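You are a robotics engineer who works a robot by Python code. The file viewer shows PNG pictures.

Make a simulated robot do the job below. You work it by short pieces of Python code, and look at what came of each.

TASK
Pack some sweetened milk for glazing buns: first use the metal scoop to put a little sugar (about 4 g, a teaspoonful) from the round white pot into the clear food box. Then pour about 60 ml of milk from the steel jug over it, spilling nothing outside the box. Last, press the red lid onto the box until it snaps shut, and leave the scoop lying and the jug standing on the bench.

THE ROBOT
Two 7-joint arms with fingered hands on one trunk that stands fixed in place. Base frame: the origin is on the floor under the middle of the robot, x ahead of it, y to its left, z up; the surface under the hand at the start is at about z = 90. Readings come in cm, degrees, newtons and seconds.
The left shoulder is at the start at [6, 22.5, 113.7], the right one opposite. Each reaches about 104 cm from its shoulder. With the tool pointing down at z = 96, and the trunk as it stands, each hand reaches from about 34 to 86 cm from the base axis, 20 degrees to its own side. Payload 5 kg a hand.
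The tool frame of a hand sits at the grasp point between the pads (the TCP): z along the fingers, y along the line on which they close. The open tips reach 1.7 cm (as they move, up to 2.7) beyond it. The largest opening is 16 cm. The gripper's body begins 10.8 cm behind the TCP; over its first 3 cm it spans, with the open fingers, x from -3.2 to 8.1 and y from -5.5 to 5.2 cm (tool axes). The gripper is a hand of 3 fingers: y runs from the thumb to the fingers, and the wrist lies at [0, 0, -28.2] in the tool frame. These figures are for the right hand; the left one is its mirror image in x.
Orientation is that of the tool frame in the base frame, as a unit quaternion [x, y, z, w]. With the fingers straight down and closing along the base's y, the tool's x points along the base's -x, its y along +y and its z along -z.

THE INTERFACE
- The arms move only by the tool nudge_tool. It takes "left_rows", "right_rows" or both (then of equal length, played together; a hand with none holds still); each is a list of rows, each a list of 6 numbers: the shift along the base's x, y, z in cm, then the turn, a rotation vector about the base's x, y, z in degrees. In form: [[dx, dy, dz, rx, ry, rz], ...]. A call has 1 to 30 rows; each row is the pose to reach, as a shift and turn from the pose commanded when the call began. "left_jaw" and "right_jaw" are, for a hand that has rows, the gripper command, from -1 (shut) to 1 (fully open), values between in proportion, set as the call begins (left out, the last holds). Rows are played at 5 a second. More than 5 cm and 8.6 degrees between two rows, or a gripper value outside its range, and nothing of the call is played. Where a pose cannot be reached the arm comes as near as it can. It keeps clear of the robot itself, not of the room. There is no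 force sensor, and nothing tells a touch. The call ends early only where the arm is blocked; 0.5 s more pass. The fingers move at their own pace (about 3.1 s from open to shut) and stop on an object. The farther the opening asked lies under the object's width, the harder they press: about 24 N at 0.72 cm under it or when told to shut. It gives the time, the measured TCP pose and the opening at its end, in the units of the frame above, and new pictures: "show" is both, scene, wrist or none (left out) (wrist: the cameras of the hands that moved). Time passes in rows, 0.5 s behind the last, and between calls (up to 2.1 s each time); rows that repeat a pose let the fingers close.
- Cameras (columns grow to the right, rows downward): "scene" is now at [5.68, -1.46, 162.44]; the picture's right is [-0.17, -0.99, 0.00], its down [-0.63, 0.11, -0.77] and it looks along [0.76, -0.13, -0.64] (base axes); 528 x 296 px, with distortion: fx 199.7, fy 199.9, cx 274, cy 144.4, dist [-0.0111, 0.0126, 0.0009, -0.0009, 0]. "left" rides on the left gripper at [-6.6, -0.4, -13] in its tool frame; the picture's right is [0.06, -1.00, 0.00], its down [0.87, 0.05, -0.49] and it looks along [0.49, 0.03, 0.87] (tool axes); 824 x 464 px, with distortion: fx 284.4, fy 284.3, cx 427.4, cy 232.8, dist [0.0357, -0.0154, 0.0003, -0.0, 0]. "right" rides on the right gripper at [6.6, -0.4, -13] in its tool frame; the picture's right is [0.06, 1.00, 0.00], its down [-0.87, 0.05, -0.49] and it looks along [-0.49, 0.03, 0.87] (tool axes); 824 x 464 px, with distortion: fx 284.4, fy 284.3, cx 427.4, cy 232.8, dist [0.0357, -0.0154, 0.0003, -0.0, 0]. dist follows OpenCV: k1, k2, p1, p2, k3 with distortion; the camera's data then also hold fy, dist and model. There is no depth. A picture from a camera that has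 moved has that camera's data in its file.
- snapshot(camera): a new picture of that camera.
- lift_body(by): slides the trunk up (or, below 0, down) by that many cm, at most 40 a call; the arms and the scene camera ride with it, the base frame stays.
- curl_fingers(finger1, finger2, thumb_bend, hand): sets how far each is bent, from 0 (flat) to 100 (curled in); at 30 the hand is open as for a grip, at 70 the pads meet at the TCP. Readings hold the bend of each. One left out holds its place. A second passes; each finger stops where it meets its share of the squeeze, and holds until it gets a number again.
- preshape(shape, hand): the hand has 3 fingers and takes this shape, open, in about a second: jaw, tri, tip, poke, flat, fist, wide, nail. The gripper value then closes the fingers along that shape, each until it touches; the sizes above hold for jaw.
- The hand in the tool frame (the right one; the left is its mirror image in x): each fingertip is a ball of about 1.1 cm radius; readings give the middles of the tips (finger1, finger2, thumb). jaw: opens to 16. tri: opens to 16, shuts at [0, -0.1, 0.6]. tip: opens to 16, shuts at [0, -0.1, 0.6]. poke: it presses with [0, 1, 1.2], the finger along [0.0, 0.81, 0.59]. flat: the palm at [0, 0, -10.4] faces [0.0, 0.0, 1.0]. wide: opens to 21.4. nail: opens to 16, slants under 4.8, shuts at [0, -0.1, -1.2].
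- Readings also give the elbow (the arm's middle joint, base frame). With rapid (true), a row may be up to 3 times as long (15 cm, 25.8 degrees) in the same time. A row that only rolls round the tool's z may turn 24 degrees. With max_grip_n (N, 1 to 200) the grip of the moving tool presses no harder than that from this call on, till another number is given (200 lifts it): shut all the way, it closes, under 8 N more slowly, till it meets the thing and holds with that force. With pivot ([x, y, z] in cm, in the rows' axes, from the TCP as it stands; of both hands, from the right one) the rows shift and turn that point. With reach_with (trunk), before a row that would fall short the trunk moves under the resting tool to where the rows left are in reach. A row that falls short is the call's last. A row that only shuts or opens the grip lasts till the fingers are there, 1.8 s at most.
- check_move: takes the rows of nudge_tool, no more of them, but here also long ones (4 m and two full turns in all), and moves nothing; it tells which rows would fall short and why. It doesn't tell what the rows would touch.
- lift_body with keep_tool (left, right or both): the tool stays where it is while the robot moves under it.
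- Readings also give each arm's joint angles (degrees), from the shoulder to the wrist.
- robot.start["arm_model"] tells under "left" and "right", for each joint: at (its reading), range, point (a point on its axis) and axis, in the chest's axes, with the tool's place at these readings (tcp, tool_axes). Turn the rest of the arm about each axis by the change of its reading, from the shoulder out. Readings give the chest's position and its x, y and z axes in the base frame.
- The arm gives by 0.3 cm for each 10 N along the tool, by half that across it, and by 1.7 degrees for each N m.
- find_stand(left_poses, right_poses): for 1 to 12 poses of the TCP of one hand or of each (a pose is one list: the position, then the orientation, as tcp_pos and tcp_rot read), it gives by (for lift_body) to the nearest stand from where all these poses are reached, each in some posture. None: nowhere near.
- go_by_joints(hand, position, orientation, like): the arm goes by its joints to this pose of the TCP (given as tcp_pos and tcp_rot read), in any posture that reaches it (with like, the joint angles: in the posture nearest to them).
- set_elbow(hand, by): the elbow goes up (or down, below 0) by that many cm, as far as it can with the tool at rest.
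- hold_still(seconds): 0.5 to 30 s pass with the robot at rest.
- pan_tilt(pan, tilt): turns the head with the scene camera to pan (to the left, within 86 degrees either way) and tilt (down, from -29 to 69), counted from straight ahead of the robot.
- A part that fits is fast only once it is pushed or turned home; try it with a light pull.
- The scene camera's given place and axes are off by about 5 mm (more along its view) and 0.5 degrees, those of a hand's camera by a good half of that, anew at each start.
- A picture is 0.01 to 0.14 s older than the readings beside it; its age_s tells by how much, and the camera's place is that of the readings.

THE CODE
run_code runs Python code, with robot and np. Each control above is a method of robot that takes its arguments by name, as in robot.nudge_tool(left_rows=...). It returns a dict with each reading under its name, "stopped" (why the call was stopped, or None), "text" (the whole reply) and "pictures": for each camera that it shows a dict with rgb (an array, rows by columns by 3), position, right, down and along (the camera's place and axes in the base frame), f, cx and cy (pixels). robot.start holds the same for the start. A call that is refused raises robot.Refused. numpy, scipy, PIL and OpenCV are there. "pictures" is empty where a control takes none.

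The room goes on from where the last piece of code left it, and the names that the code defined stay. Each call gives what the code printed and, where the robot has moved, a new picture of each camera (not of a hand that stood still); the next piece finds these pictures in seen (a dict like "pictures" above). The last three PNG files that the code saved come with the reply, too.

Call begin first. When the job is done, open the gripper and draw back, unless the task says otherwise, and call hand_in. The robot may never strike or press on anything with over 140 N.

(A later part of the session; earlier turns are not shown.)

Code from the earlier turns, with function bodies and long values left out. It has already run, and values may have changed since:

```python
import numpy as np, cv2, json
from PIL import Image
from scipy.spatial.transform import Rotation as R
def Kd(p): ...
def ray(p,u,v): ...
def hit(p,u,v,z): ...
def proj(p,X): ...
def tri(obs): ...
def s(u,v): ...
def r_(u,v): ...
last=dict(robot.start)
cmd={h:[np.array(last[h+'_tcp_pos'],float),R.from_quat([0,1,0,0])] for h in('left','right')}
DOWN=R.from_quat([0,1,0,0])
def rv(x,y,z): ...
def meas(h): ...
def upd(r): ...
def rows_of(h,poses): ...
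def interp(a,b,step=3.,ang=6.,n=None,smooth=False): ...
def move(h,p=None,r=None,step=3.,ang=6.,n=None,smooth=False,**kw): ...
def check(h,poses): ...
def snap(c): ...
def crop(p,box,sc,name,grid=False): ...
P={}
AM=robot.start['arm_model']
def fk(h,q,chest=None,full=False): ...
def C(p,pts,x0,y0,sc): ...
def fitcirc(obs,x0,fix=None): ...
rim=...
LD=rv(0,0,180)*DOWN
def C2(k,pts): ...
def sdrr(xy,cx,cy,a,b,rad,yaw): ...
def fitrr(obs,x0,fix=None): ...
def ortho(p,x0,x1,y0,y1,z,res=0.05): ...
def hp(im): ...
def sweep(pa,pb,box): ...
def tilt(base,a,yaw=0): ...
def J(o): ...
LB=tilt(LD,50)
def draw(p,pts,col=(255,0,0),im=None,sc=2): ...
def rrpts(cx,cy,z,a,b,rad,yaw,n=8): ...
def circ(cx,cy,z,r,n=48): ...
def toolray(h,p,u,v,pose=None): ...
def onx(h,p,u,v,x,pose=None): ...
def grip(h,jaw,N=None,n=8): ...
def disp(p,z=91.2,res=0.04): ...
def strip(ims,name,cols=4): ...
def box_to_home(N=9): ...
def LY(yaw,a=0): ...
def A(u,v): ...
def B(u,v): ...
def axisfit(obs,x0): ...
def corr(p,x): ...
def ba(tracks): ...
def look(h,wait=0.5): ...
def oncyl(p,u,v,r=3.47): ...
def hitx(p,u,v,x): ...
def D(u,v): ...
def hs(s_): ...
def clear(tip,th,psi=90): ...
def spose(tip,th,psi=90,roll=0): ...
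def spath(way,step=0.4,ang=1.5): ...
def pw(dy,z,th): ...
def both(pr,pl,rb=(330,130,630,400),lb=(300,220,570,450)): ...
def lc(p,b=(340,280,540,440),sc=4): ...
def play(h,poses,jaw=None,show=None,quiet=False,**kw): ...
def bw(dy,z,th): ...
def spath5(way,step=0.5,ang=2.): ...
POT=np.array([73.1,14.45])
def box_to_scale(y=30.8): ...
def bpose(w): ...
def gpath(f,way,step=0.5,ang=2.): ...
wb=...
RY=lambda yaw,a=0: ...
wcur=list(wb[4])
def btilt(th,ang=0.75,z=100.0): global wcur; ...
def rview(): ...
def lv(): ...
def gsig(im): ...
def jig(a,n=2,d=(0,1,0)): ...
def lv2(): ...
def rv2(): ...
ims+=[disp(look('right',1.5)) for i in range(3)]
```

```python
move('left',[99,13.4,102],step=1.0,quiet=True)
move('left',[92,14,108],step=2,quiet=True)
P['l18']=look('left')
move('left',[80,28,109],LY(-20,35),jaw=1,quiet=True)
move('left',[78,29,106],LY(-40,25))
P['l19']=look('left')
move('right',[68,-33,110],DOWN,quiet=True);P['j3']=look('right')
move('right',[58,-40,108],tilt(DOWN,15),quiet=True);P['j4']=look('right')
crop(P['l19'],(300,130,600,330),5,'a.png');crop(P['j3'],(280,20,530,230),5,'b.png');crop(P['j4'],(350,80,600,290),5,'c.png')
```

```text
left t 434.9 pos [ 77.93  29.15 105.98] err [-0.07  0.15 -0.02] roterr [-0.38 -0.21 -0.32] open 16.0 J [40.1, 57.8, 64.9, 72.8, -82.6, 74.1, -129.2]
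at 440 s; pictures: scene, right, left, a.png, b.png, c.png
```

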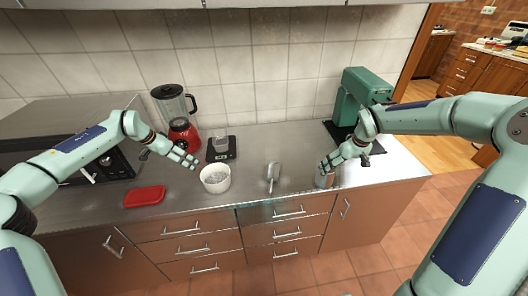

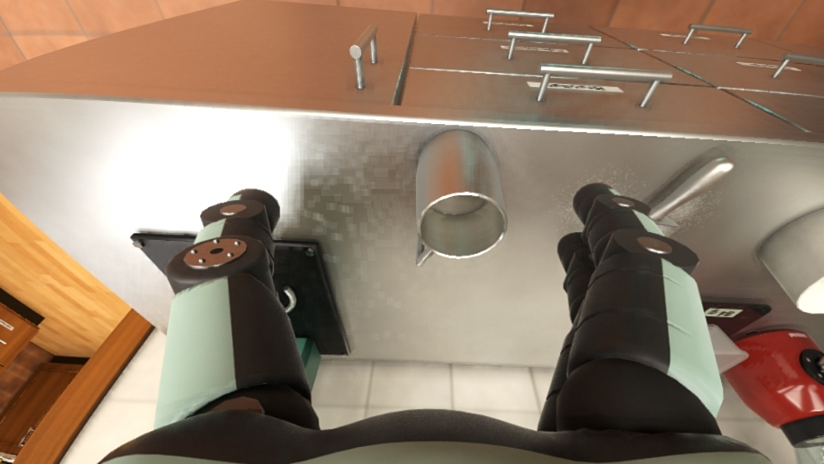

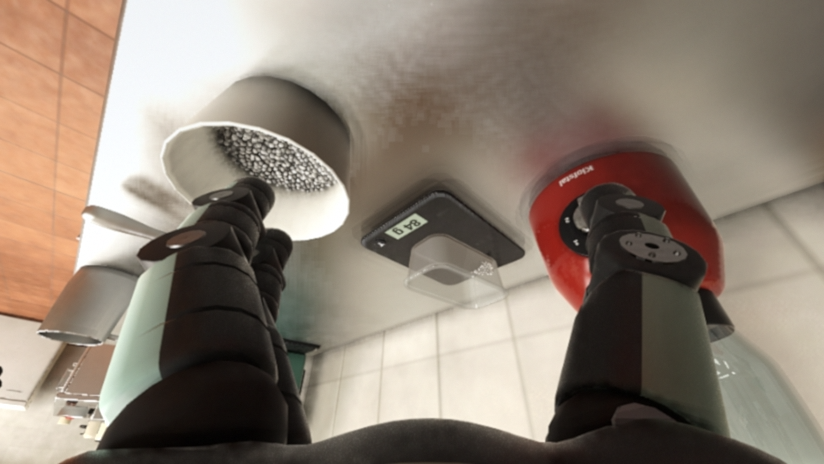

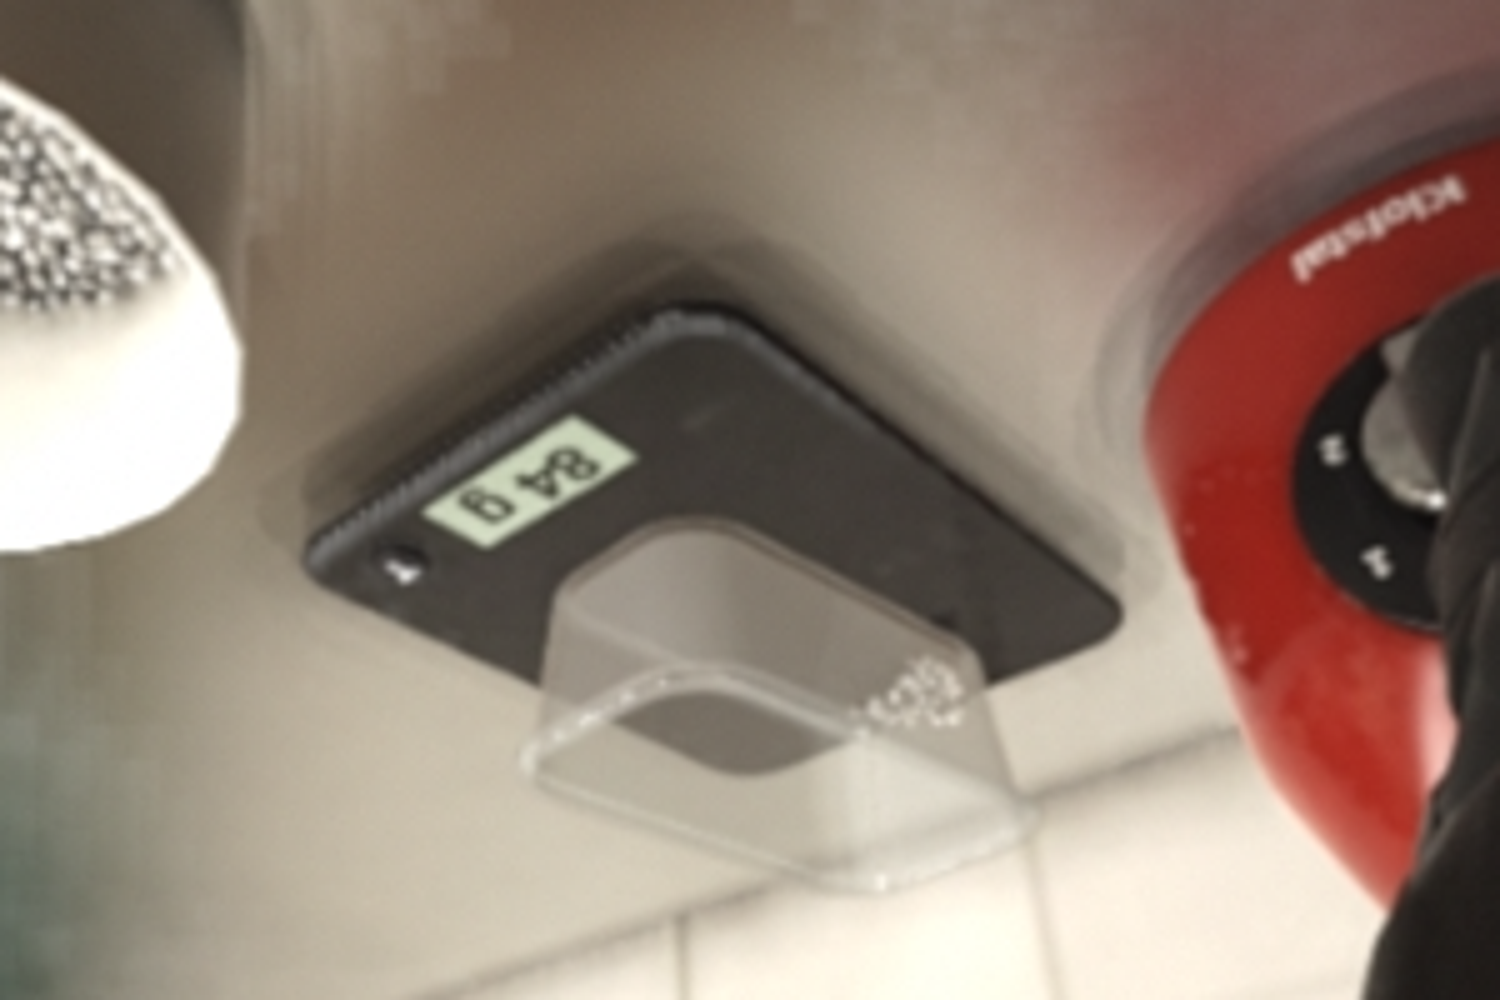

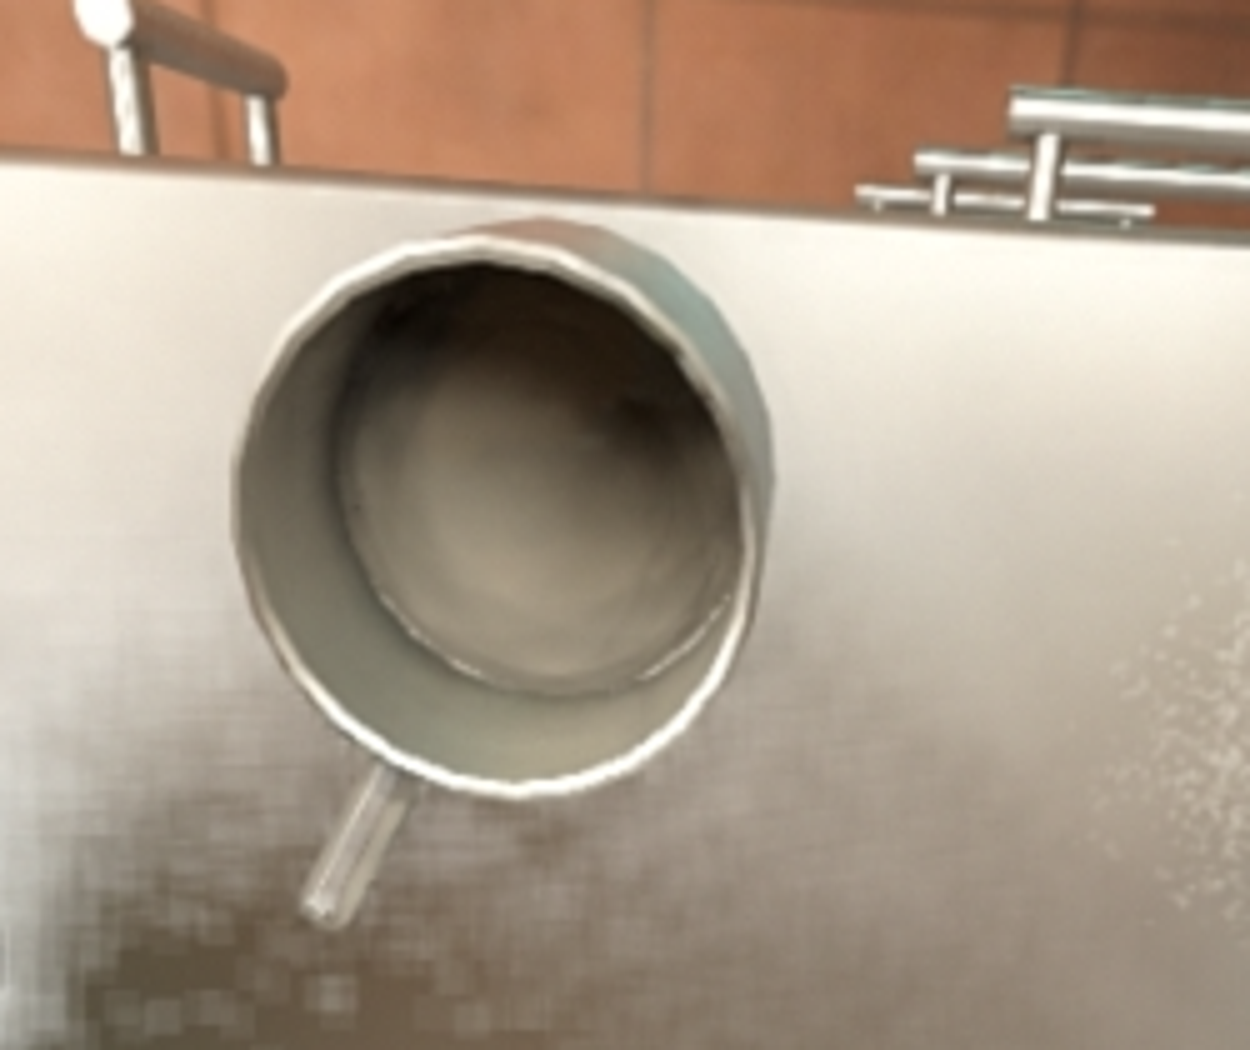

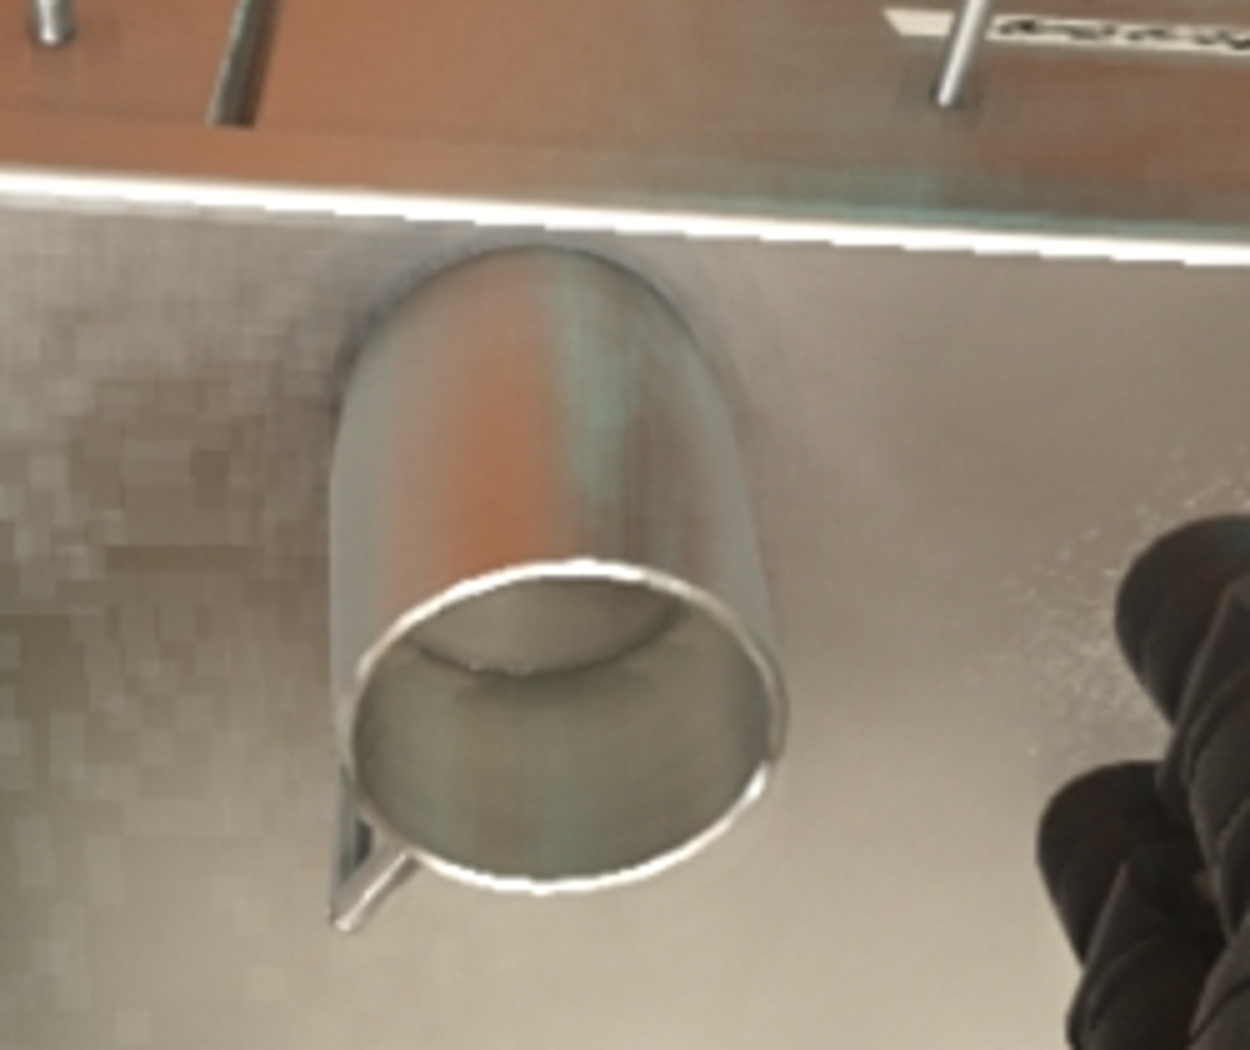

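```python
rim2=C(P['j3'],[(238,495),(495,250),(756,540),(520,790),(305,320),(670,335),(315,700),(690,715)],280,20,5)+C(P['j4'],[(350,730),(580,568),(778,720),(545,885),(420,615),(720,615),(420,850),(710,835)],350,80,5)
print('rim',fitcirc(rim2,[65,-36,101,4]),fitcirc(rim2+rim,[65,-36,101,4]))
inn2=C(P['j3'],[(335,460),(380,595),(470,672),(560,695),(650,678),(722,610)],280,20,5)+C(P['j4'],[(415,648),(520,675),(600,662),(675,612)],350,80,5)
print('milk',fitcirc(inn2,[65,-36,94,4]))
print('base',fitcirc(C(P['j4'],[(535,243),(440,270),(370,330),(640,275),(700,345)],350,80,5),[65,-36,90,4],{2:90}))
o=C(P['l19'],[(520,760),(600,700),(690,655),(800,690),(950,760),(1040,815),(960,865),(870,893),(700,850),(570,800)],300,130,5)
print('box',fitrr(o,[101.4,13.4,97.8,8.1,4.5,2.6,0],{3:8.1,4:4.5,5:2.6}),fitrr(o,[101.4,13.4,97.8,8.1,4.5,2.6,0],{2:97.8,3:8.1,4:4.5,5:2.6}))
Image.fromarray(draw(P['l18'],rrpts(101.4,13.4,97.8,8.1,4.5,2.6,0),(0,0,255))).save('a.png')
```

```text
rim (array([ 65.5 , -36.67, 100.6 ,   3.78]), np.float64(0.06457376274879013)) (array([ 65.53, -36.68, 100.6 ,   3.8 ]), np.float64(0.06814733730603621))
milk (array([ 65.57, -36.77,  94.02,   3.97]), np.float64(0.03037011696614202))
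base (array([ 65.37, -36.72,  90.  ,   4.16]), np.float64(0.02219542977555948))
box (array([99.99, 14.43, 98.21,  8.1 ,  4.5 ,  2.6 ,  1.12]), 0.181) (array([100.72,  13.9 ,  97.8 ,   8.1 ,   4.5 ,   2.6 ,   1.73]), 0.202)
at 440 s; pictures: a.png
```

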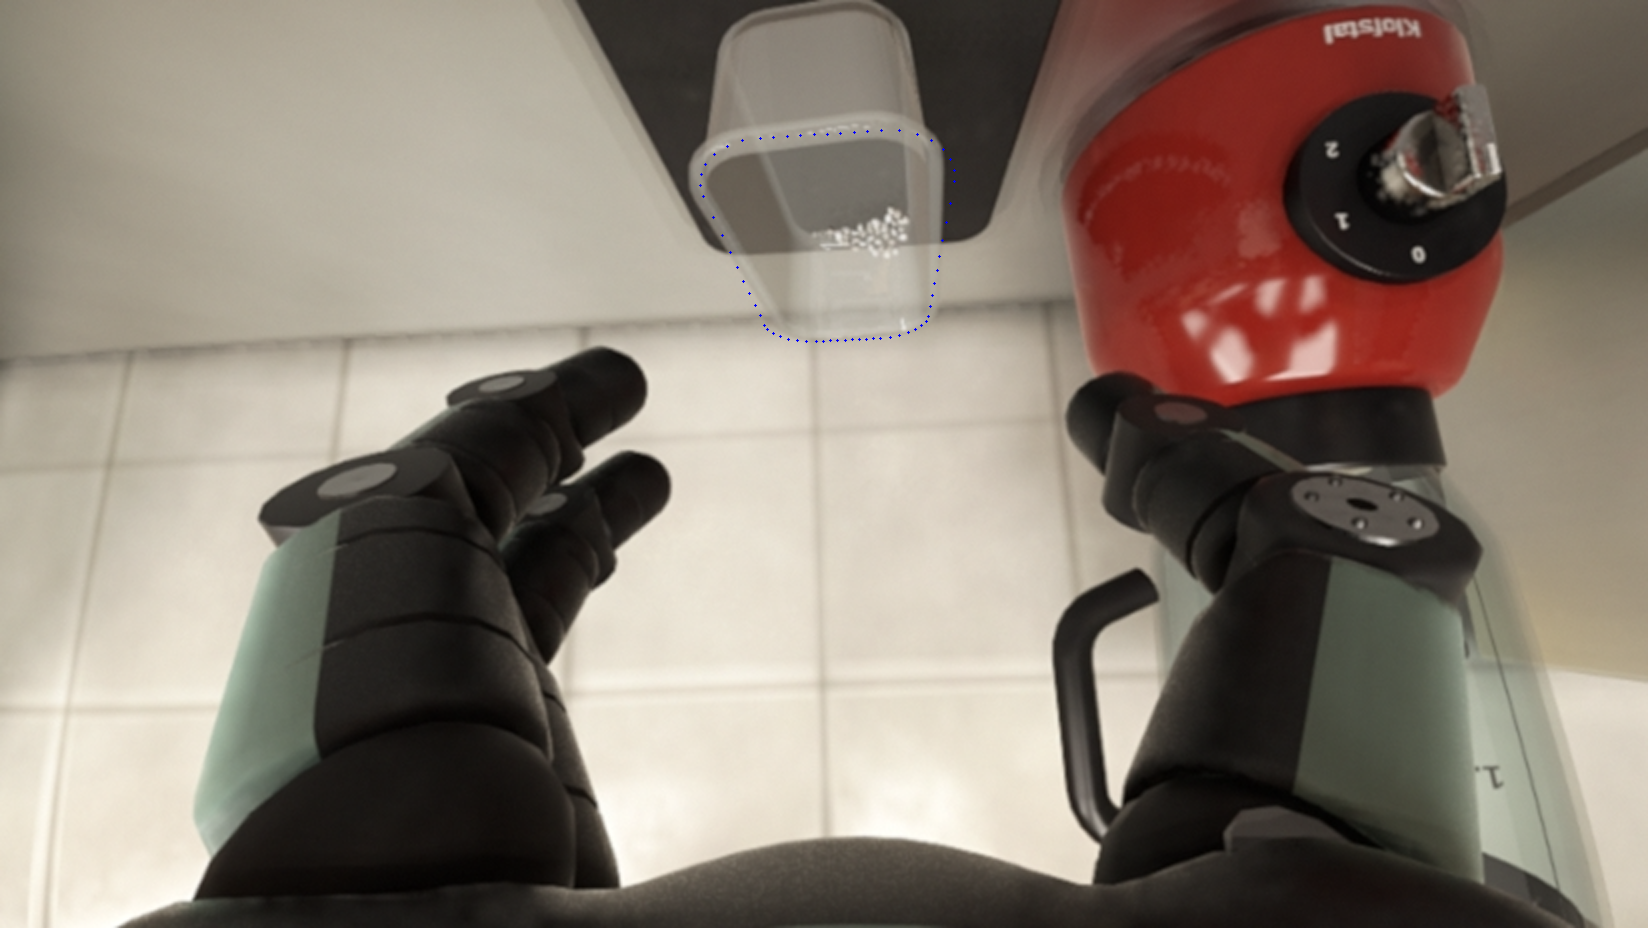

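```python
JUG=np.array([65.4,-36.65]);BETA=12;GZ=93.9;JH=10.7
def RG(phi): return rv(0,0,phi)*rv(0,-(90-BETA),0)*LD
GAM=75
# jug frame: x = hand heading, origin on the axis at grip height
def jrot(th,phi):
    d=np.array([np.cos(np.radians(GAM)),np.sin(np.radians(GAM)),0]);ax=np.cross([0,0,1],d)
    return rv(0,0,phi)*R.from_rotvec(ax*np.radians(th))
JL=np.array([3.9*np.cos(np.radians(GAM)),3.9*np.sin(np.radians(GAM)),90+JH-GZ]);JOFF=np.array([0.3,0,0])
def jpose(w):
    Rj=jrot(w[3],w[4]);return np.array(w[:3],float)+Rj.apply(JOFF-JL),Rj*RG(0)
# spheres in the tool frame
sph=[(0,-5.2,0.5,1.1),(0,-5.9,-2.3,1.6),(0,-6.4,-4.3,1.5),(0,-6.9,-6.4,2.0),(0,-5,-9.5,1.8),(0,0,-13.5,5.2),(6.6,-0.4,-13,2)]+[(sx,y,z,r) for sx in(1.5,-1.5) for y,z,r in[(5.2,0.6,1.1),(5.9,-2.3,1.5),(6.6,-6.4,1.8),(5,-9.5,1.6)]]
sph=np.array(sph)
JM=np.concatenate([circ(0,0,z+90-GZ,4.2-0.3*z/JH,32) for z in np.linspace(0,JH,14)])
BXS=np.array([100.9,13.2])
BW=np.concatenate([rrpts(BXS[0],BXS[1],z,7.1+t*1.0,3.5+t*1.0,2+t*0.6,2,14) for t,z in zip(np.linspace(0,1,8),np.linspace(91.9,97.8,8))])
from scipy.spatial import cKDTree
TB=cKDTree(BW);TP=cKDTree(circ(POT[0],POT[1],98.1,6.9))
def jclear(w):
    p,q=jpose(w);Rj=jrot(w[3],w[4]);W=p+Rj.apply(JM-JOFF);S=p+q.apply(sph[:,:3]);wr=p+q.apply([0,0,-28.2])
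    return np.round([TB.query(W)[0].min(),(TB.query(S)[0]-sph[:,3]).min(),W[:,2].min(),(S[:,2]-sph[:,3]).min()],1),wr.round(1),round(np.linalg.norm(wr-[6,-22.5,119.7]),1)
wj=[[96,1,107,0,20],[98,6,105.5,28,20],[99.5,10,103.3,45,20],[100,12.2,102,55,20],[100,12.3,101.5,60,20],[100,12.3,101.0,68,20],[100,12.3,100.7,75,20]]
for w in wj: print(w,*jclear(w))
PH=-8;hd=np.array([np.cos(np.radians(PH)),np.sin(np.radians(PH)),0])
GJ=np.r_[JUG,GZ]+hd*0.3
way=[(np.array([50,-36,112.]),tilt(DOWN,15)),(np.array([50,-36,110.]),rv(0,-20,0)*rv(0,0,-90)*DOWN),(np.array([50,-35,108.]),rv(0,-30,0)*rv(0,0,-179)*DOWN),(GJ-hd*12+[0,0,6],RG(PH)),(GJ-hd*9+[0,0,1],RG(PH)),(GJ,RG(PH)),(GJ+[0,0,8],RG(PH)),(np.array([80,-18,102.]),RG(10))]+[jpose(w) for w in wj]
check('right',way)
```

```text
[96, 1, 107, 0, 20] [ 7.3  5.6 96.3 97.5] [ 70.7 -12.2 106.1] 66.9
[98, 6, 105.5, 28, 20] [ 5.8  3.3 95.9 97.7] [ 72.6  -6.4 109.8] 69.3
[99.5, 10, 103.3, 45, 20] [ 2.8  0.8 95.5 96.3] [ 74.   -0.7 110.4] 72.0
[100, 12.2, 102, 55, 20] [ 1.3 -0.5 95.6 95.7] [ 74.4   2.9 110.4] 73.5
[100, 12.3, 101.5, 60, 20] [ 1.3 -0.3 95.9 95.6] [ 74.3   3.7 110.5] 73.7
[100, 12.3, 101.0, 68, 20] [ 1.5  0.2 96.7 95.8] [ 74.2   5.  110.8] 74.1
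[100, 12.3, 100.7, 75, 20] [ 1.8  0.5 97.6 96.1] [ 74.1   6.3 111. ] 74.4
right hand would fall short: row 4, 5, 6, 7, 8 (row 4: joint 4, 5 at its end (1 is at the shoulder); short by 1.4 cm and 61.0 degrees; another posture of the arm reaches the last pose; with reach_with the robot looks for a place from which the rows are in reach)
right fingertips at the last pose, as now bent (base frame): [[104.3, 4.2, 111.1], [104.0, 1.3, 110.5], [98.9, 6.9, 93.9]]
at 440 s; pictures: scene
```

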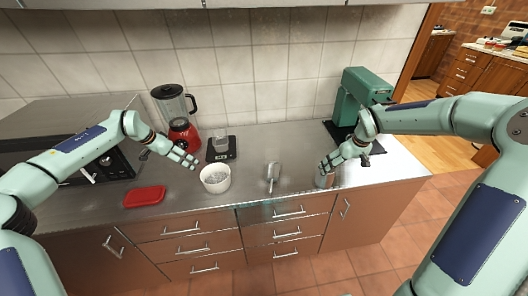

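```python
GZ=93.6
JM=np.concatenate([circ(0,0,z+90-GZ,4.2-0.3*z/JH,32) for z in np.linspace(0,JH,14)])
def setg(g):
    global GAM,JL
    GAM=g;JL=np.array([3.9*np.cos(np.radians(GAM)),3.9*np.sin(np.radians(GAM)),90+JH-GZ])
for g in (55,65,75,90):
    setg(g)
    for phi in (20,30,40):
        print(g,phi,[ (list(a[:2]),c,b[2]) for a,b,c in [jclear([98.5,12.2,101.8,58,phi]),jclear([98.5,12.2,101.3,68,phi])]])
def ik(h,pos,rot,q0,it=60,chest=None,wl=0.0):
    q=np.array(q0,float);rg=np.array(AM[h]['range']);Rt=rot.as_matrix()
    for i in range(it):
        p,Rm,pts,axs=fk(h,q,chest,True)
        e=np.r_[pos-p,30*R.from_matrix(Rt@Rm.T).as_rotvec()]
        if np.linalg.norm(e)<0.02: break
        Jm=np.r_[np.cross(axs,p-pts).T,30*axs.T]
        dq=np.degrees(Jm.T@np.linalg.solve(Jm@Jm.T+0.5*np.eye(6),e));m=np.abs(dq).max()
        q=np.clip(q+dq*min(1,20/m),rg[:,0],rg[:,1])
    return q,np.linalg.norm(e),pts
```

```text
55 20 [([np.float64(1.2), np.float64(0.3)], np.float64(74.1), np.float64(117.7)), ([np.float64(1.7), np.float64(0.8)], np.float64(75.9), np.float64(119.0))]
55 30 [([np.float64(1.4), np.float64(0.7)], np.float64(73.7), np.float64(117.7)), ([np.float64(1.8), np.float64(1.3)], np.float64(75.0), np.float64(119.0))]
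55 40 [([np.float64(1.4), np.float64(1.1)], np.float64(74.4), np.float64(117.7)), ([np.float64(1.8), np.float64(1.7)], np.float64(75.0), np.float64(119.0))]
65 20 [([np.float64(1.4), np.float64(-0.0)], np.float64(72.8), np.float64(114.2)), ([np.float64(1.8), np.float64(0.6)], np.float64(73.8), np.float64(115.1))]
65 30 [([np.float64(1.4), np.float64(0.4)], np.float64(72.7), np.float64(114.2)), ([np.float64(1.8), np.float64(1.1)], np.float64(73.3), np.float64(115.1))]
65 40 [([np.float64(1.3), np.float64(0.9)], np.float64(73.8), np.float64(114.2)), ([np.float64(1.7), np.float64(1.6)], np.float64(73.8), np.float64(115.1))]
75 20 [([np.float64(1.4), np.float64(0.0)], np.float64(72.2), np.float64(110.4)), ([np.float64(1.8), np.float64(0.6)], np.float64(72.5), np.float64(111.0))]
75 30 [([np.float64(1.3), np.float64(0.5)], np.float64(72.6), np.float64(110.4)), ([np.float64(1.7), np.float64(1.1)], np.float64(72.6), np.float64(111.0))]
75 40 [([np.float64(1.1), np.float64(0.7)], np.float64(74.2), np.float64(110.4)), ([np.float64(1.6), np.float64(1.3)], np.float64(73.8), np.float64(111.0))]
90 20 [([np.float64(1.2), np.float64(-0.0)], np.float64(73.1), np.float64(104.5)), ([np.float64(1.7), np.float64(0.7)], np.float64(73.1), np.float64(104.5))]
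90 30 [([np.float64(0.9), np.float64(-0.1)], np.float64(74.4), np.float64(104.5)), ([np.float64(1.5), np.float64(0.5)], np.float64(74.2), np.float64(104.5))]
90 40 [([np.float64(0.5), np.float64(-0.6)], np.float64(76.6), np.float64(104.5)), ([np.float64(1.2), np.float64(-0.2)], np.float64(76.4), np.float64(104.5))]
at 440 s; pictures: none, as the robot has not moved
```

```python
setg(62)
wj=[[93,0,108,0,28],[96.5,5.5,106,28,33],[98.3,9.8,103.8,45,36],[98.8,12.0,102.7,54,36],[98.8,12.2,102.2,60,36],[98.8,12.2,101.4,68,36],[98.8,12.2,100.8,76,36]]
for w in wj: print(w,*jclear(w))
GJ=np.r_[JUG,GZ]+hd*0.3
way=[(GJ-hd*8+[0,0,12],RG(PH)),(GJ-hd*8+[0,0,2],RG(PH)),(GJ,RG(PH)),(GJ+[0,0,8],RG(PH)),(np.array([80,-18,102.]),RG(12))]+[jpose(w) for w in wj]
dense=[way[0]]
for a,b in zip(way[:-1],way[1:]): dense+=interp(a,b,4,8)
rng=np.random.default_rng(0);rg=np.array(AM['right']['range']);res=[]
for k in range(40):
    q,e,pts=ik('right',*way[2],rng.uniform(rg[:,0],rg[:,1])*0.8)
    if e>0.1 or pts[3][2]<100: continue
    q0,e,_=ik('right',*way[0],q);q=q0;Q=[];ok=e<0.1
    for ps in dense:
        q,e,pts=ik('right',*ps,q);Q.append(q);ok&=e<0.1
        if not ok: break
    if ok:
        Q=np.array(Q);mar=np.minimum(Q-rg[:,0],rg[:,1]-Q).min(0);res.append((mar.min(),q0,Q[-1],np.abs(np.diff(Q,axis=0)).max(),ik('right',*way[2],q0)[2][3],pts[3]))
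res.sort(key=lambda r:-r[0])
for r_0 in res[:10]: print(*[np.round(x) for x in r_0])
print(last['right_joint angles'])
```

```text
[93, 0, 108, 0, 28] [ 8.4  7.7 97.3 98.2] [ 68.9 -16.7 106.8] 64.5
[96.5, 5.5, 106, 28, 33] [ 6.4  4.7 96.4 98. ] [ 73.8 -11.9 112.8] 69.0
[98.3, 9.8, 103.8, 45, 36] [ 3.2  2.2 96.  96.9] [ 76.2  -6.1 114.7] 72.3
[98.8, 12.0, 102.7, 54, 36] [ 1.8  0.7 96.2 96.5] [ 76.5  -2.1 115.5] 73.5
[98.8, 12.2, 102.2, 60, 36] [ 1.9  0.9 96.6 96.6] [ 76.3  -0.5 116.1] 73.7
[98.8, 12.2, 101.4, 68, 36] [ 1.9  1.4 97.1 96.6] [ 76.    1.5 116.4] 74.1
[98.8, 12.2, 100.8, 76, 36] [ 2.   1.8 97.9 96.9] [ 75.7   3.7 116.7] 74.5
[30.3, 17.2, 19.9, 108.3, -46.7, 47.5, -93.7]
at 440 s; pictures: none, as the robot has not moved
```

```python
def sols(h,ps,n=30,seed=0,chest=None):
    rng=np.random.default_rng(seed);rg=np.array(AM[h]['range']);out=[]
    for k in range(n):
        q,e,pts=ik(h,*ps,rng.uniform(rg[:,0],rg[:,1])*0.8,chest=chest)
        if e<0.1: out.append((q,pts[3]))
    return sorted(out,key=lambda o:-o[1][2])
for nm,i in (('pre',0),('grasp',2),('pour',-2)):
    print(nm)
    for q,el in sols('right',way[i])[:12]: print(q.round(),el.round())
```

```text
pre
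grasp
[  -0.   61.  -30.  129.  137.  110. -121.] [ 43. -30. 135.]
[  21.   55.   -6.  129.  133.  105. -139.] [ 39. -42. 134.]
[ -12.   69.  -43.  129.   35. -112.  146.] [ 44. -21. 133.]
[ -15.   72.  -47.  129.   37. -112.  151.] [ 44. -19. 132.]
[  36.   55.   10.  129.   13. -100.   92.] [ 35. -48. 131.]
[  38.   56.   11.  129.  132.   99. -151.] [ 34. -49. 131.]
[ 58.  63.  34. 129.   5. -90.  66.] [ 28. -56. 124.]
[ 58.  63.  34. 129.   5. -90.  66.] [ 28. -56. 124.]
[  63.   66.   39.  129.  133.   87. -172.] [ 25. -58. 121.]
[ -34.  104.  -71.  129.   47. -104. -172.] [ 40.  -1. 116.]
[ 91. 112.  76. 129.   4. -62. -14.] [  9. -52.  92.]
[ 92. 118.  79. 129.   6. -61. -23.] [  8. -49.  89.]
pour
[-21.  82. -12.  37. -67.  18.  76.] [ 44. -11. 126.]
[-25.  83. -26.  37. -40.  14.  64.] [ 43.  -9. 126.]
[ -27.   84.  -34.   37.  164.  -12. -120.] [ 43.  -8. 126.]
[-28.  86. -40.  37.  -4.  12.  41.] [ 43.  -7. 126.]
[-16.  82.   4.  37. 103. -24. -88.] [ 45. -13. 126.]
[-15.  82.   5.  37. -91.  25.  80.] [ 45. -13. 125.]
[-15.  82.   8.  37. 100. -25. -87.] [ 45. -13. 125.]
[-14.  82.  11.  37.  97. -27. -87.] [ 45. -14. 125.]
[-31.  88. -52.  37.  28.  13.  20.] [ 42.  -5. 125.]
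[-11.  83.  19.  37.  90. -30. -87.] [ 45. -14. 124.]
[  -9.   84.   29.   37. -114.   34.   76.] [ 46. -15. 123.]
[  -8.   84.   30.   37. -115.   34.   75.] [ 46. -16. 123.]
at 440 s; pictures: none, as the robot has not moved
```

```python
def track(h,way,q0,chest=None):
    dense=[way[0]];idx=[0]
    for a,b in zip(way[:-1],way[1:]): dense+=interp(a,b,3,6);idx.append(len(dense)-1)
    q=q0;Q=[];E=[];EL=[]
    for ps in dense:
        q,e,pts=ik(h,*ps,q,chest=chest);Q.append(q);E.append(e);EL.append(pts[3])
    return np.array(Q),np.array(E),np.array(EL),idx
BETA=18;setg(66);PH=0;hd=np.array([1.,0,0]);GJ=np.r_[JUG,GZ]+hd*0.3
wj=[[93,0,108,0,25],[96.5,5.5,106,28,31],[98.3,9.8,103.8,45,35],[98.8,12.0,102.7,54,35],[98.8,12.2,102.2,60,35],[98.8,12.2,101.4,68,35],[98.8,12.2,100.8,76,35]]
for w in wj: print(w,*jclear(w))
way=[(GJ+[-2,0,14],RG(PH)),(GJ,RG(PH)),(GJ+[0,0,8],RG(PH)),(np.array([80,-18,102.]),RG(14))]+[jpose(w) for w in wj]
for q0 in ([25,40,0,135,20,-95,110],[10,45,-15,135,130,100,-130]):
    Q,E,EL,idx=track('right',way,np.array(q0,float))
    print(E.max(),np.abs(np.diff(Q,axis=0)).max())
    for i in idx: print(Q[i].round(),EL[i].round(),round(E[i],2))
```

```text
[93, 0, 108, 0, 25] [ 8.4  7.5 97.3 98.2] [ 69.  -15.1 109.6] 64.3
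[96.5, 5.5, 106, 28, 31] [ 6.4  4.6 96.4 97.9] [ 73.9  -9.6 114.3] 69.4
[98.3, 9.8, 103.8, 45, 35] [ 3.2  2.  96.  96.7] [ 76.3  -3.9 115.3] 72.8
[98.8, 12.0, 102.7, 54, 35] [ 1.8  0.4 96.2 96.4] [ 76.4   0.2 115.5] 74.1
[98.8, 12.2, 102.2, 60, 35] [ 1.9  0.7 96.6 96.5] [ 76.2   1.7 115.7] 74.3
[98.8, 12.2, 101.4, 68, 35] [ 1.9  1.1 97.1 96.5] [ 75.8   3.6 115.6] 74.6
[98.8, 12.2, 100.8, 76, 35] [ 1.9  1.5 97.9 96.8] [ 75.4   5.6 115.4] 75.0
0.009125640826246418 6.381491937946592
[ 18.  26.  -8. 139.  -3. -70.  98.] [ 26. -41. 150.] 0.0
[ 25.  49.  -7. 129.   1. -87. 100.] [ 36. -44. 137.] 0.0
[ 20.  37.  -8. 134.  -1. -77.  99.] [ 31. -42. 145.] 0.0
[  4.  48.  -3. 112.  -1. -58.  92.] [ 38. -33. 142.] 0.0
[ -2.  65.   2.  76. -19. -32.  95.] [ 44. -26. 133.] 0.0
[-14.  71. -12.  60. -27. -11.  82.] [ 44. -17. 132.] 0.0
[-19.  78. -17.  44. -36.   3.  73.] [ 44. -13. 128.] 0.01
[-23.  83. -24.  37. -38.  11.  72.] [ 44. -10. 126.] 0.01
[-25.  85. -28.  35. -40.  14.  72.] [ 43.  -8. 125.] 0.0
[-27.  87. -34.  33. -42.  18.  71.] [ 43.  -7. 124.] 0.0
[-28.  90. -38.  29. -45.  23.  68.] [ 43.  -6. 123.] 0.0
0.007352571032791426 6.380568171988145
[   9.   27.  -18.  139.  136.   72. -117.] [ 27. -39. 150.] 0.0
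[  15.   51.  -17.  129.  130.   91. -125.] [ 38. -40. 138.] 0.0
[  11.   38.  -18.  134.  134.   80. -120.] [ 33. -39. 145.] 0.0
[  -2.   48.   -9.  112.  147.   59. -113.] [ 39. -30. 142.] 0.0
[ -3.  65.  -0.  76. 143.  33. -99.] [ 44. -25. 133.] 0.0
[ -14.   71.  -12.   60.  148.   11. -105.] [ 44. -18. 132.] 0.0
[ -19.   78.  -17.   44.  148.   -3. -107.] [ 44. -13. 128.] 0.01
[ -23.   84.  -24.   37.  150.  -10. -104.] [ 44. -10. 126.] 0.0
[ -25.   85.  -29.   35.  149.  -13. -102.] [ 43.  -8. 125.] 0.0
[ -27.   87.  -34.   32.  148.  -18. -101.] [ 43.  -7. 124.] 0.0
[ -28.   90.  -38.   29.  147.  -23. -100.] [ 43.  -6. 123.] 0.0
at 440 s; pictures: none, as the robot has not moved
```

```python
move('right',[58,-32,116],tilt(DOWN,15))
tgt=(np.array([64,-34,116.]),RG(PH))
q1,e,_=ik('right',*tgt,[18,26,-8,139,-3,-70,98]);print(q1,e)
q0=np.array(last['right_joint angles'])
print(np.array([fk('right',q0+(q1-q0)*t)[0] for t in np.linspace(0,1,9)]))
r=upd(robot.go_by_joints(hand='right',position=list(map(float,tgt[0])),orientation=list(map(float,tgt[1].as_quat())),like=list(map(float,q1))))
cmd['right']=[tgt[0].copy(),tgt[1]];print(r['stopped'],meas('right')[0],last['right_joint angles'],last['right_elbow'])
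check('right',way)
```

```text
right t 441.7 pos [ 58.31 -32.05 116.08] err [ 0.31 -0.05  0.08] roterr [-0.21  0.07 -0.14] open 16.01 J [20.7, 12.6, 23.2, 106.3, -48.8, 59.9, -88.8]
[  9.61  13.28  -7.24 139.78   0.34 -54.82  91.93] 4.056135706760201e-05
[[ 58.28 -31.98 116.21]
 [ 60.22 -30.43 114.28]
 [ 61.93 -29.13 112.98]
 [ 63.37 -28.3  112.3 ]
 [ 64.5  -28.12 112.2 ]
 [ 65.23 -28.67 112.59]
 [ 65.45 -29.93 113.4 ]
 [ 65.07 -31.78 114.56]
 [ 64.   -34.   116.  ]]
None [ 63.99 -33.97 115.91] [12.3, 13.3, -4.5, 139.8, 0.5, -54.9, 91.2] [18.96, -38.52, 154.36]
every row is in reach
right fingertips at the last pose, as now bent (base frame): [[105.2, 4.8, 110.6], [104.9, 1.8, 110.3], [96.9, 5.9, 94.4]]
at 448 s; pictures: scene, right
```

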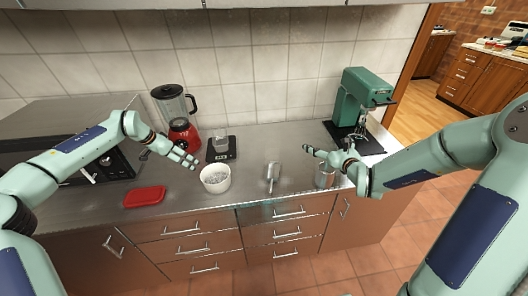

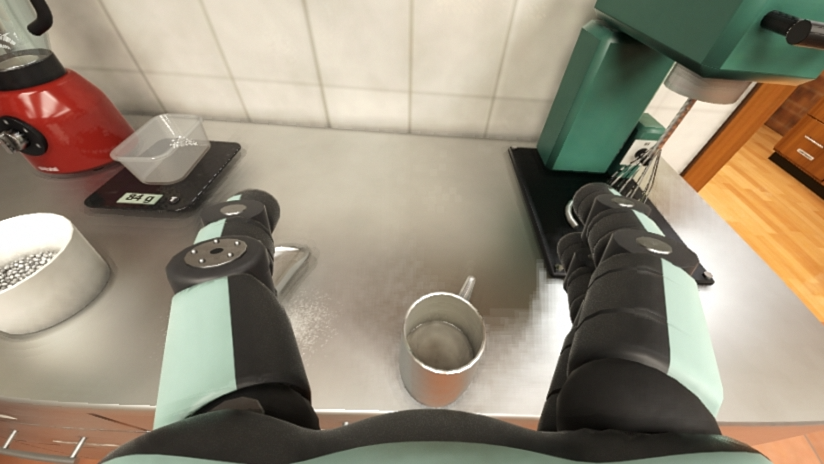

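```python
move('right',GJ+[-1.5,0,13],RG(PH),step=2,quiet=True);P['j5']=look('right')
move('right',GJ+[-0.5,0,4],step=1.5);P['j6']=look('right')
M=np.r_[circ(*JUG,100.6,3.85),circ(*JUG,90,4.16)]
strip([draw(P[k],M,(255,0,0),sc=3)[450:1350,900:1700] for k in('j5','j6')],'a.png')
```

```text
right t 451.7 pos [ 65.35 -36.69  97.61] err [ 0.15 -0.04  0.01] roterr [-0.07 -0.27  0.09] open 16.01 J [23.0, 42.6, -6.7, 132.2, 0.3, -83.1, 99.5]
at 452 s; pictures: scene, right, a.png
```

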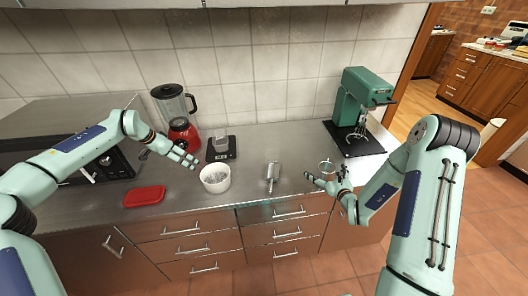

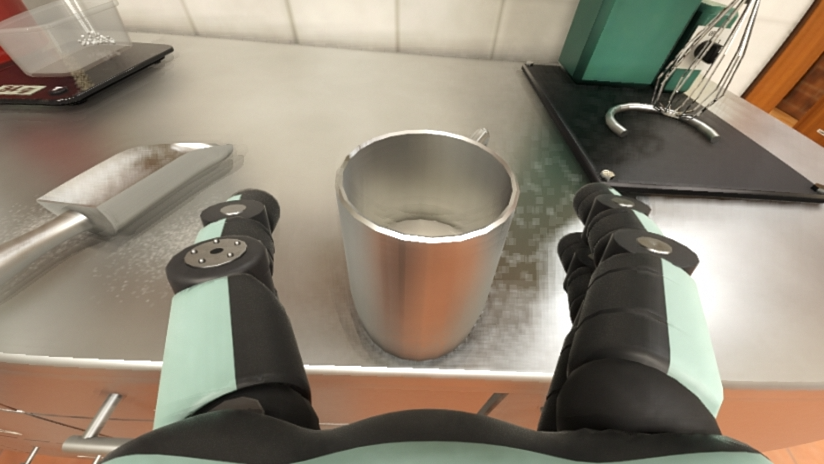

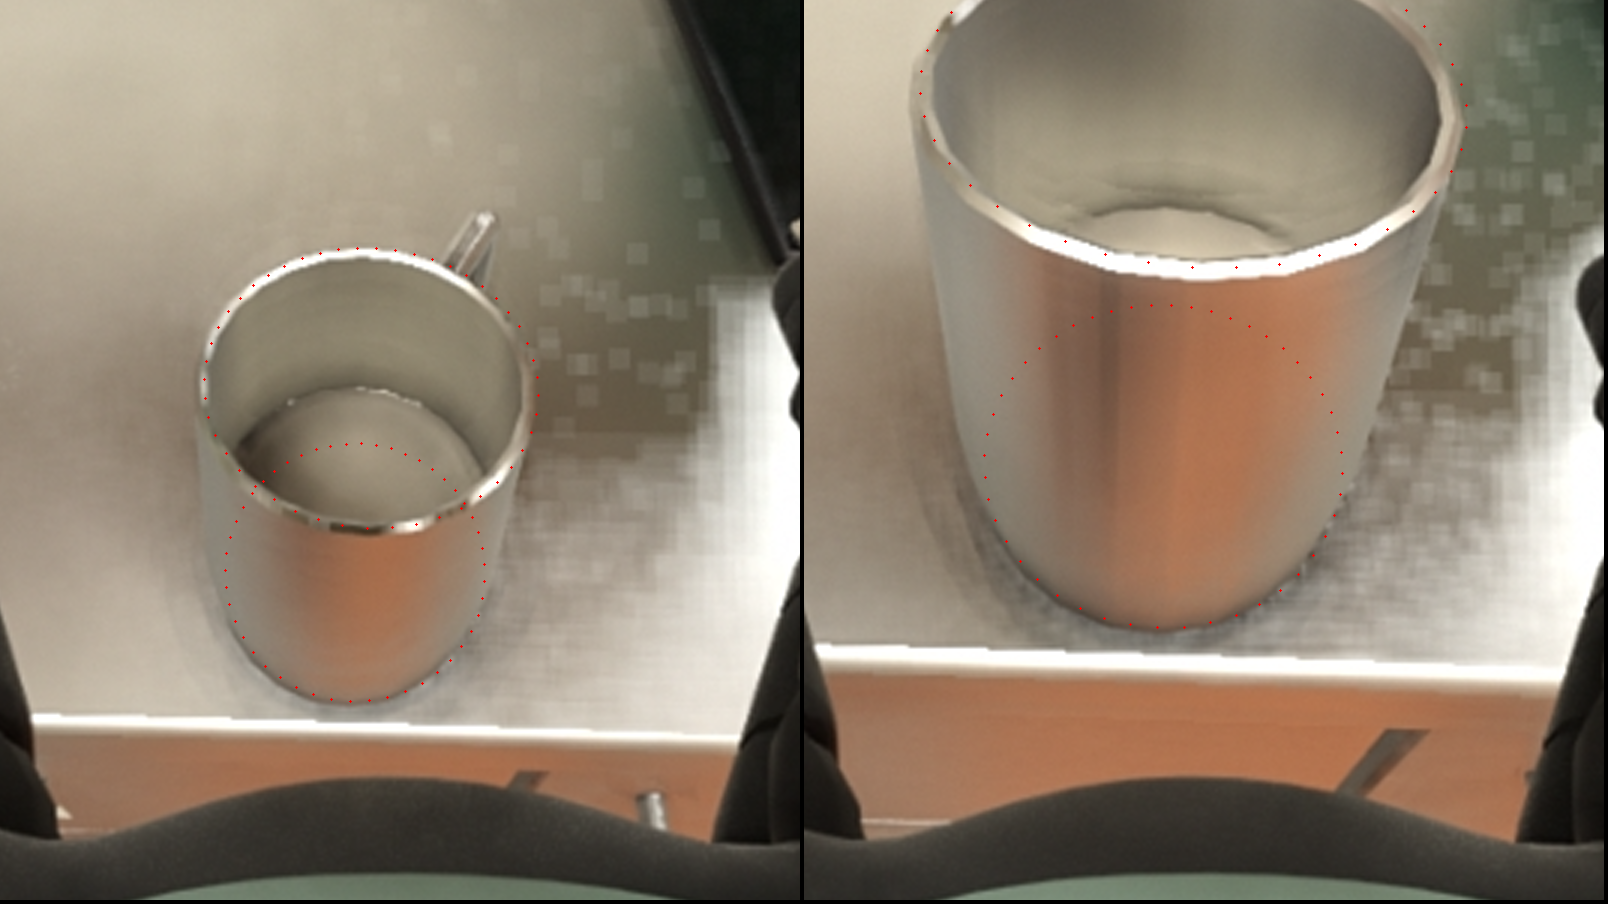

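```python
GJ=GJ+[-0.1,0.1,0]
move('right',GJ,step=1.0)
P['j7']=look('right')
grip('right',-1,35,n=10)
P['j8']=look('right');GJm=meas('right')
move('right',GJ+[0,0,4],step=0.6,smooth=True)
P['j9']=look('right',1.0);print(last['right_fingertips'])
strip([P[k]['rgb'][0:420,250:620] for k in('j7','j8','j9')],'a.png')
```

```text
right t 453.6 pos [ 65.66 -36.58  93.59] err [ 0.06 -0.03 -0.01] roterr [-0.09 -0.27 -0.07] open 16.01 J [25.4, 48.8, -5.6, 129.1, 1.1, -86.7, 99.2]
right t 459.7 pos [ 65.69 -36.58  93.6 ] err [ 0.09 -0.03  0.  ] roterr [-0.   -0.18  0.  ] open 7.55 J [25.3, 48.8, -5.6, 129.1, 1.2, -86.7, 99.2]
[[1.46, 4.7, 0.62], [-1.5, 4.84, 0.66], [0.02, -5.14, 0.42]] [52.0, 51.0, 51.0]
right t 462.5 pos [ 65.53 -36.64  97.61] err [-0.07 -0.09  0.01] roterr [-0.07 -0.18  0.09] open 7.55 J [23.1, 42.9, -6.4, 131.8, 0.5, -82.9, 99.2]
[[1.46, 4.7, 0.62], [-1.5, 4.84, 0.66], [0.02, -5.14, 0.42]]
at 464 s; pictures: scene, right, a.png
```

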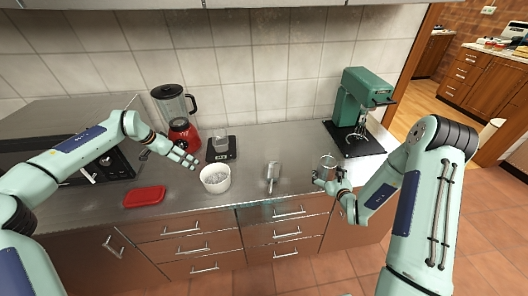

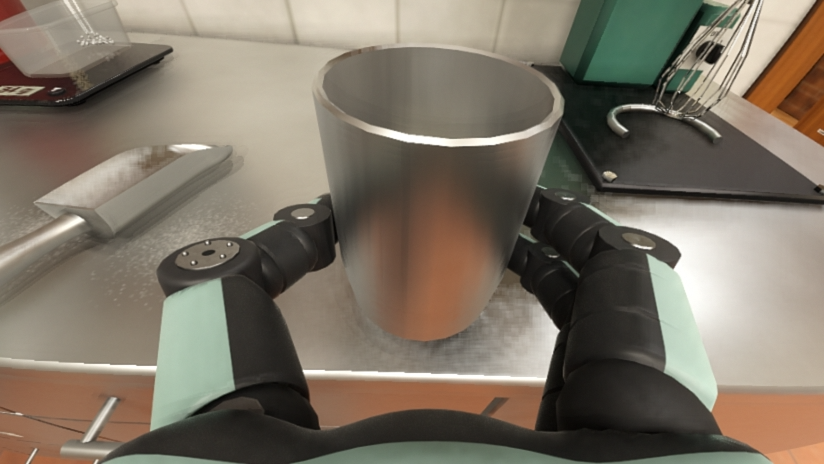

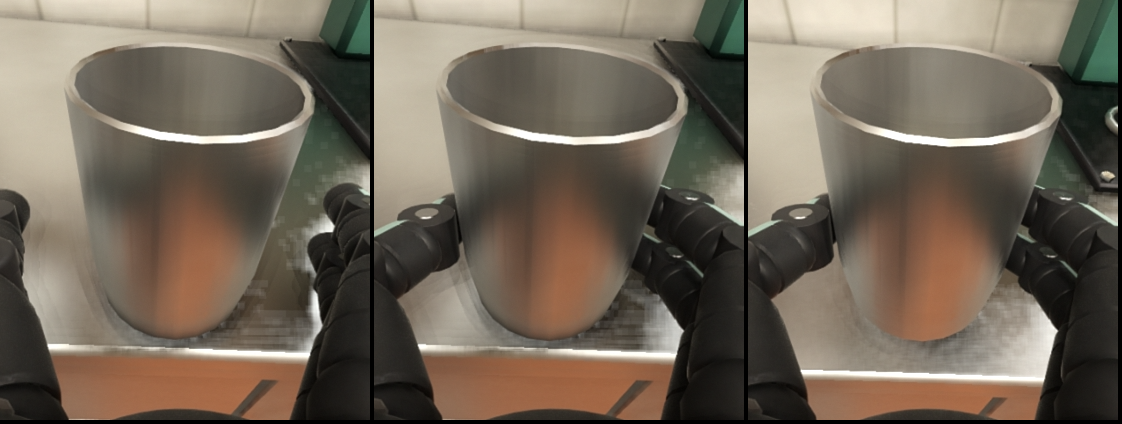

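```python
move('right',GJ+[0,0,8],step=0.8,smooth=True,quiet=True)
move('right',*jpose(wj[0]),step=2.2,smooth=True)
P['p0']=look('left',1.0)
play('right',gpath(jpose,wj[0:2],0.5,1.5))
P['p1']=look('left');print(last['right_elbow'])
play('right',gpath(jpose,[wj[1],[97.8,8.5,104.6,40,34]],0.4,1.0))
P['p2']=look('left');P['q2']=look('right',0)
def pv(p,b=(300,170,540,400),sc=3.5): return lc(p,b,sc)
strip([pv(P['p1']),pv(P['p2'])],'a.png')
```

```text
right t 471.8 pos [ 93.37  -3.69 100.79] err [ 0.03  0.08 -0.11] roterr [ 0.02  0.17 -0.13] open 7.54 J [-1.4, 65.5, 2.9, 76.0, -19.2, -31.7, 93.7]
right t 477.3 pos [ 97.68  -0.97 101.52] err [0.1  0.12 0.02] roterr [-0.04 -0.09 -0.07] open 7.54 J [-14.3, 70.4, -12.0, 59.8, -26.5, -10.7, 80.9]
[43.92, -17.42, 131.67]
right t 481.1 pos [ 99.46   1.25 101.43] err [ 0.1   0.05 -0.16] roterr [0.16 0.18 0.11] open 7.51 J [-17.0, 75.4, -14.1, 49.4, -32.8, -0.6, 74.2]
at 482 s; pictures: scene, right, a.png
```

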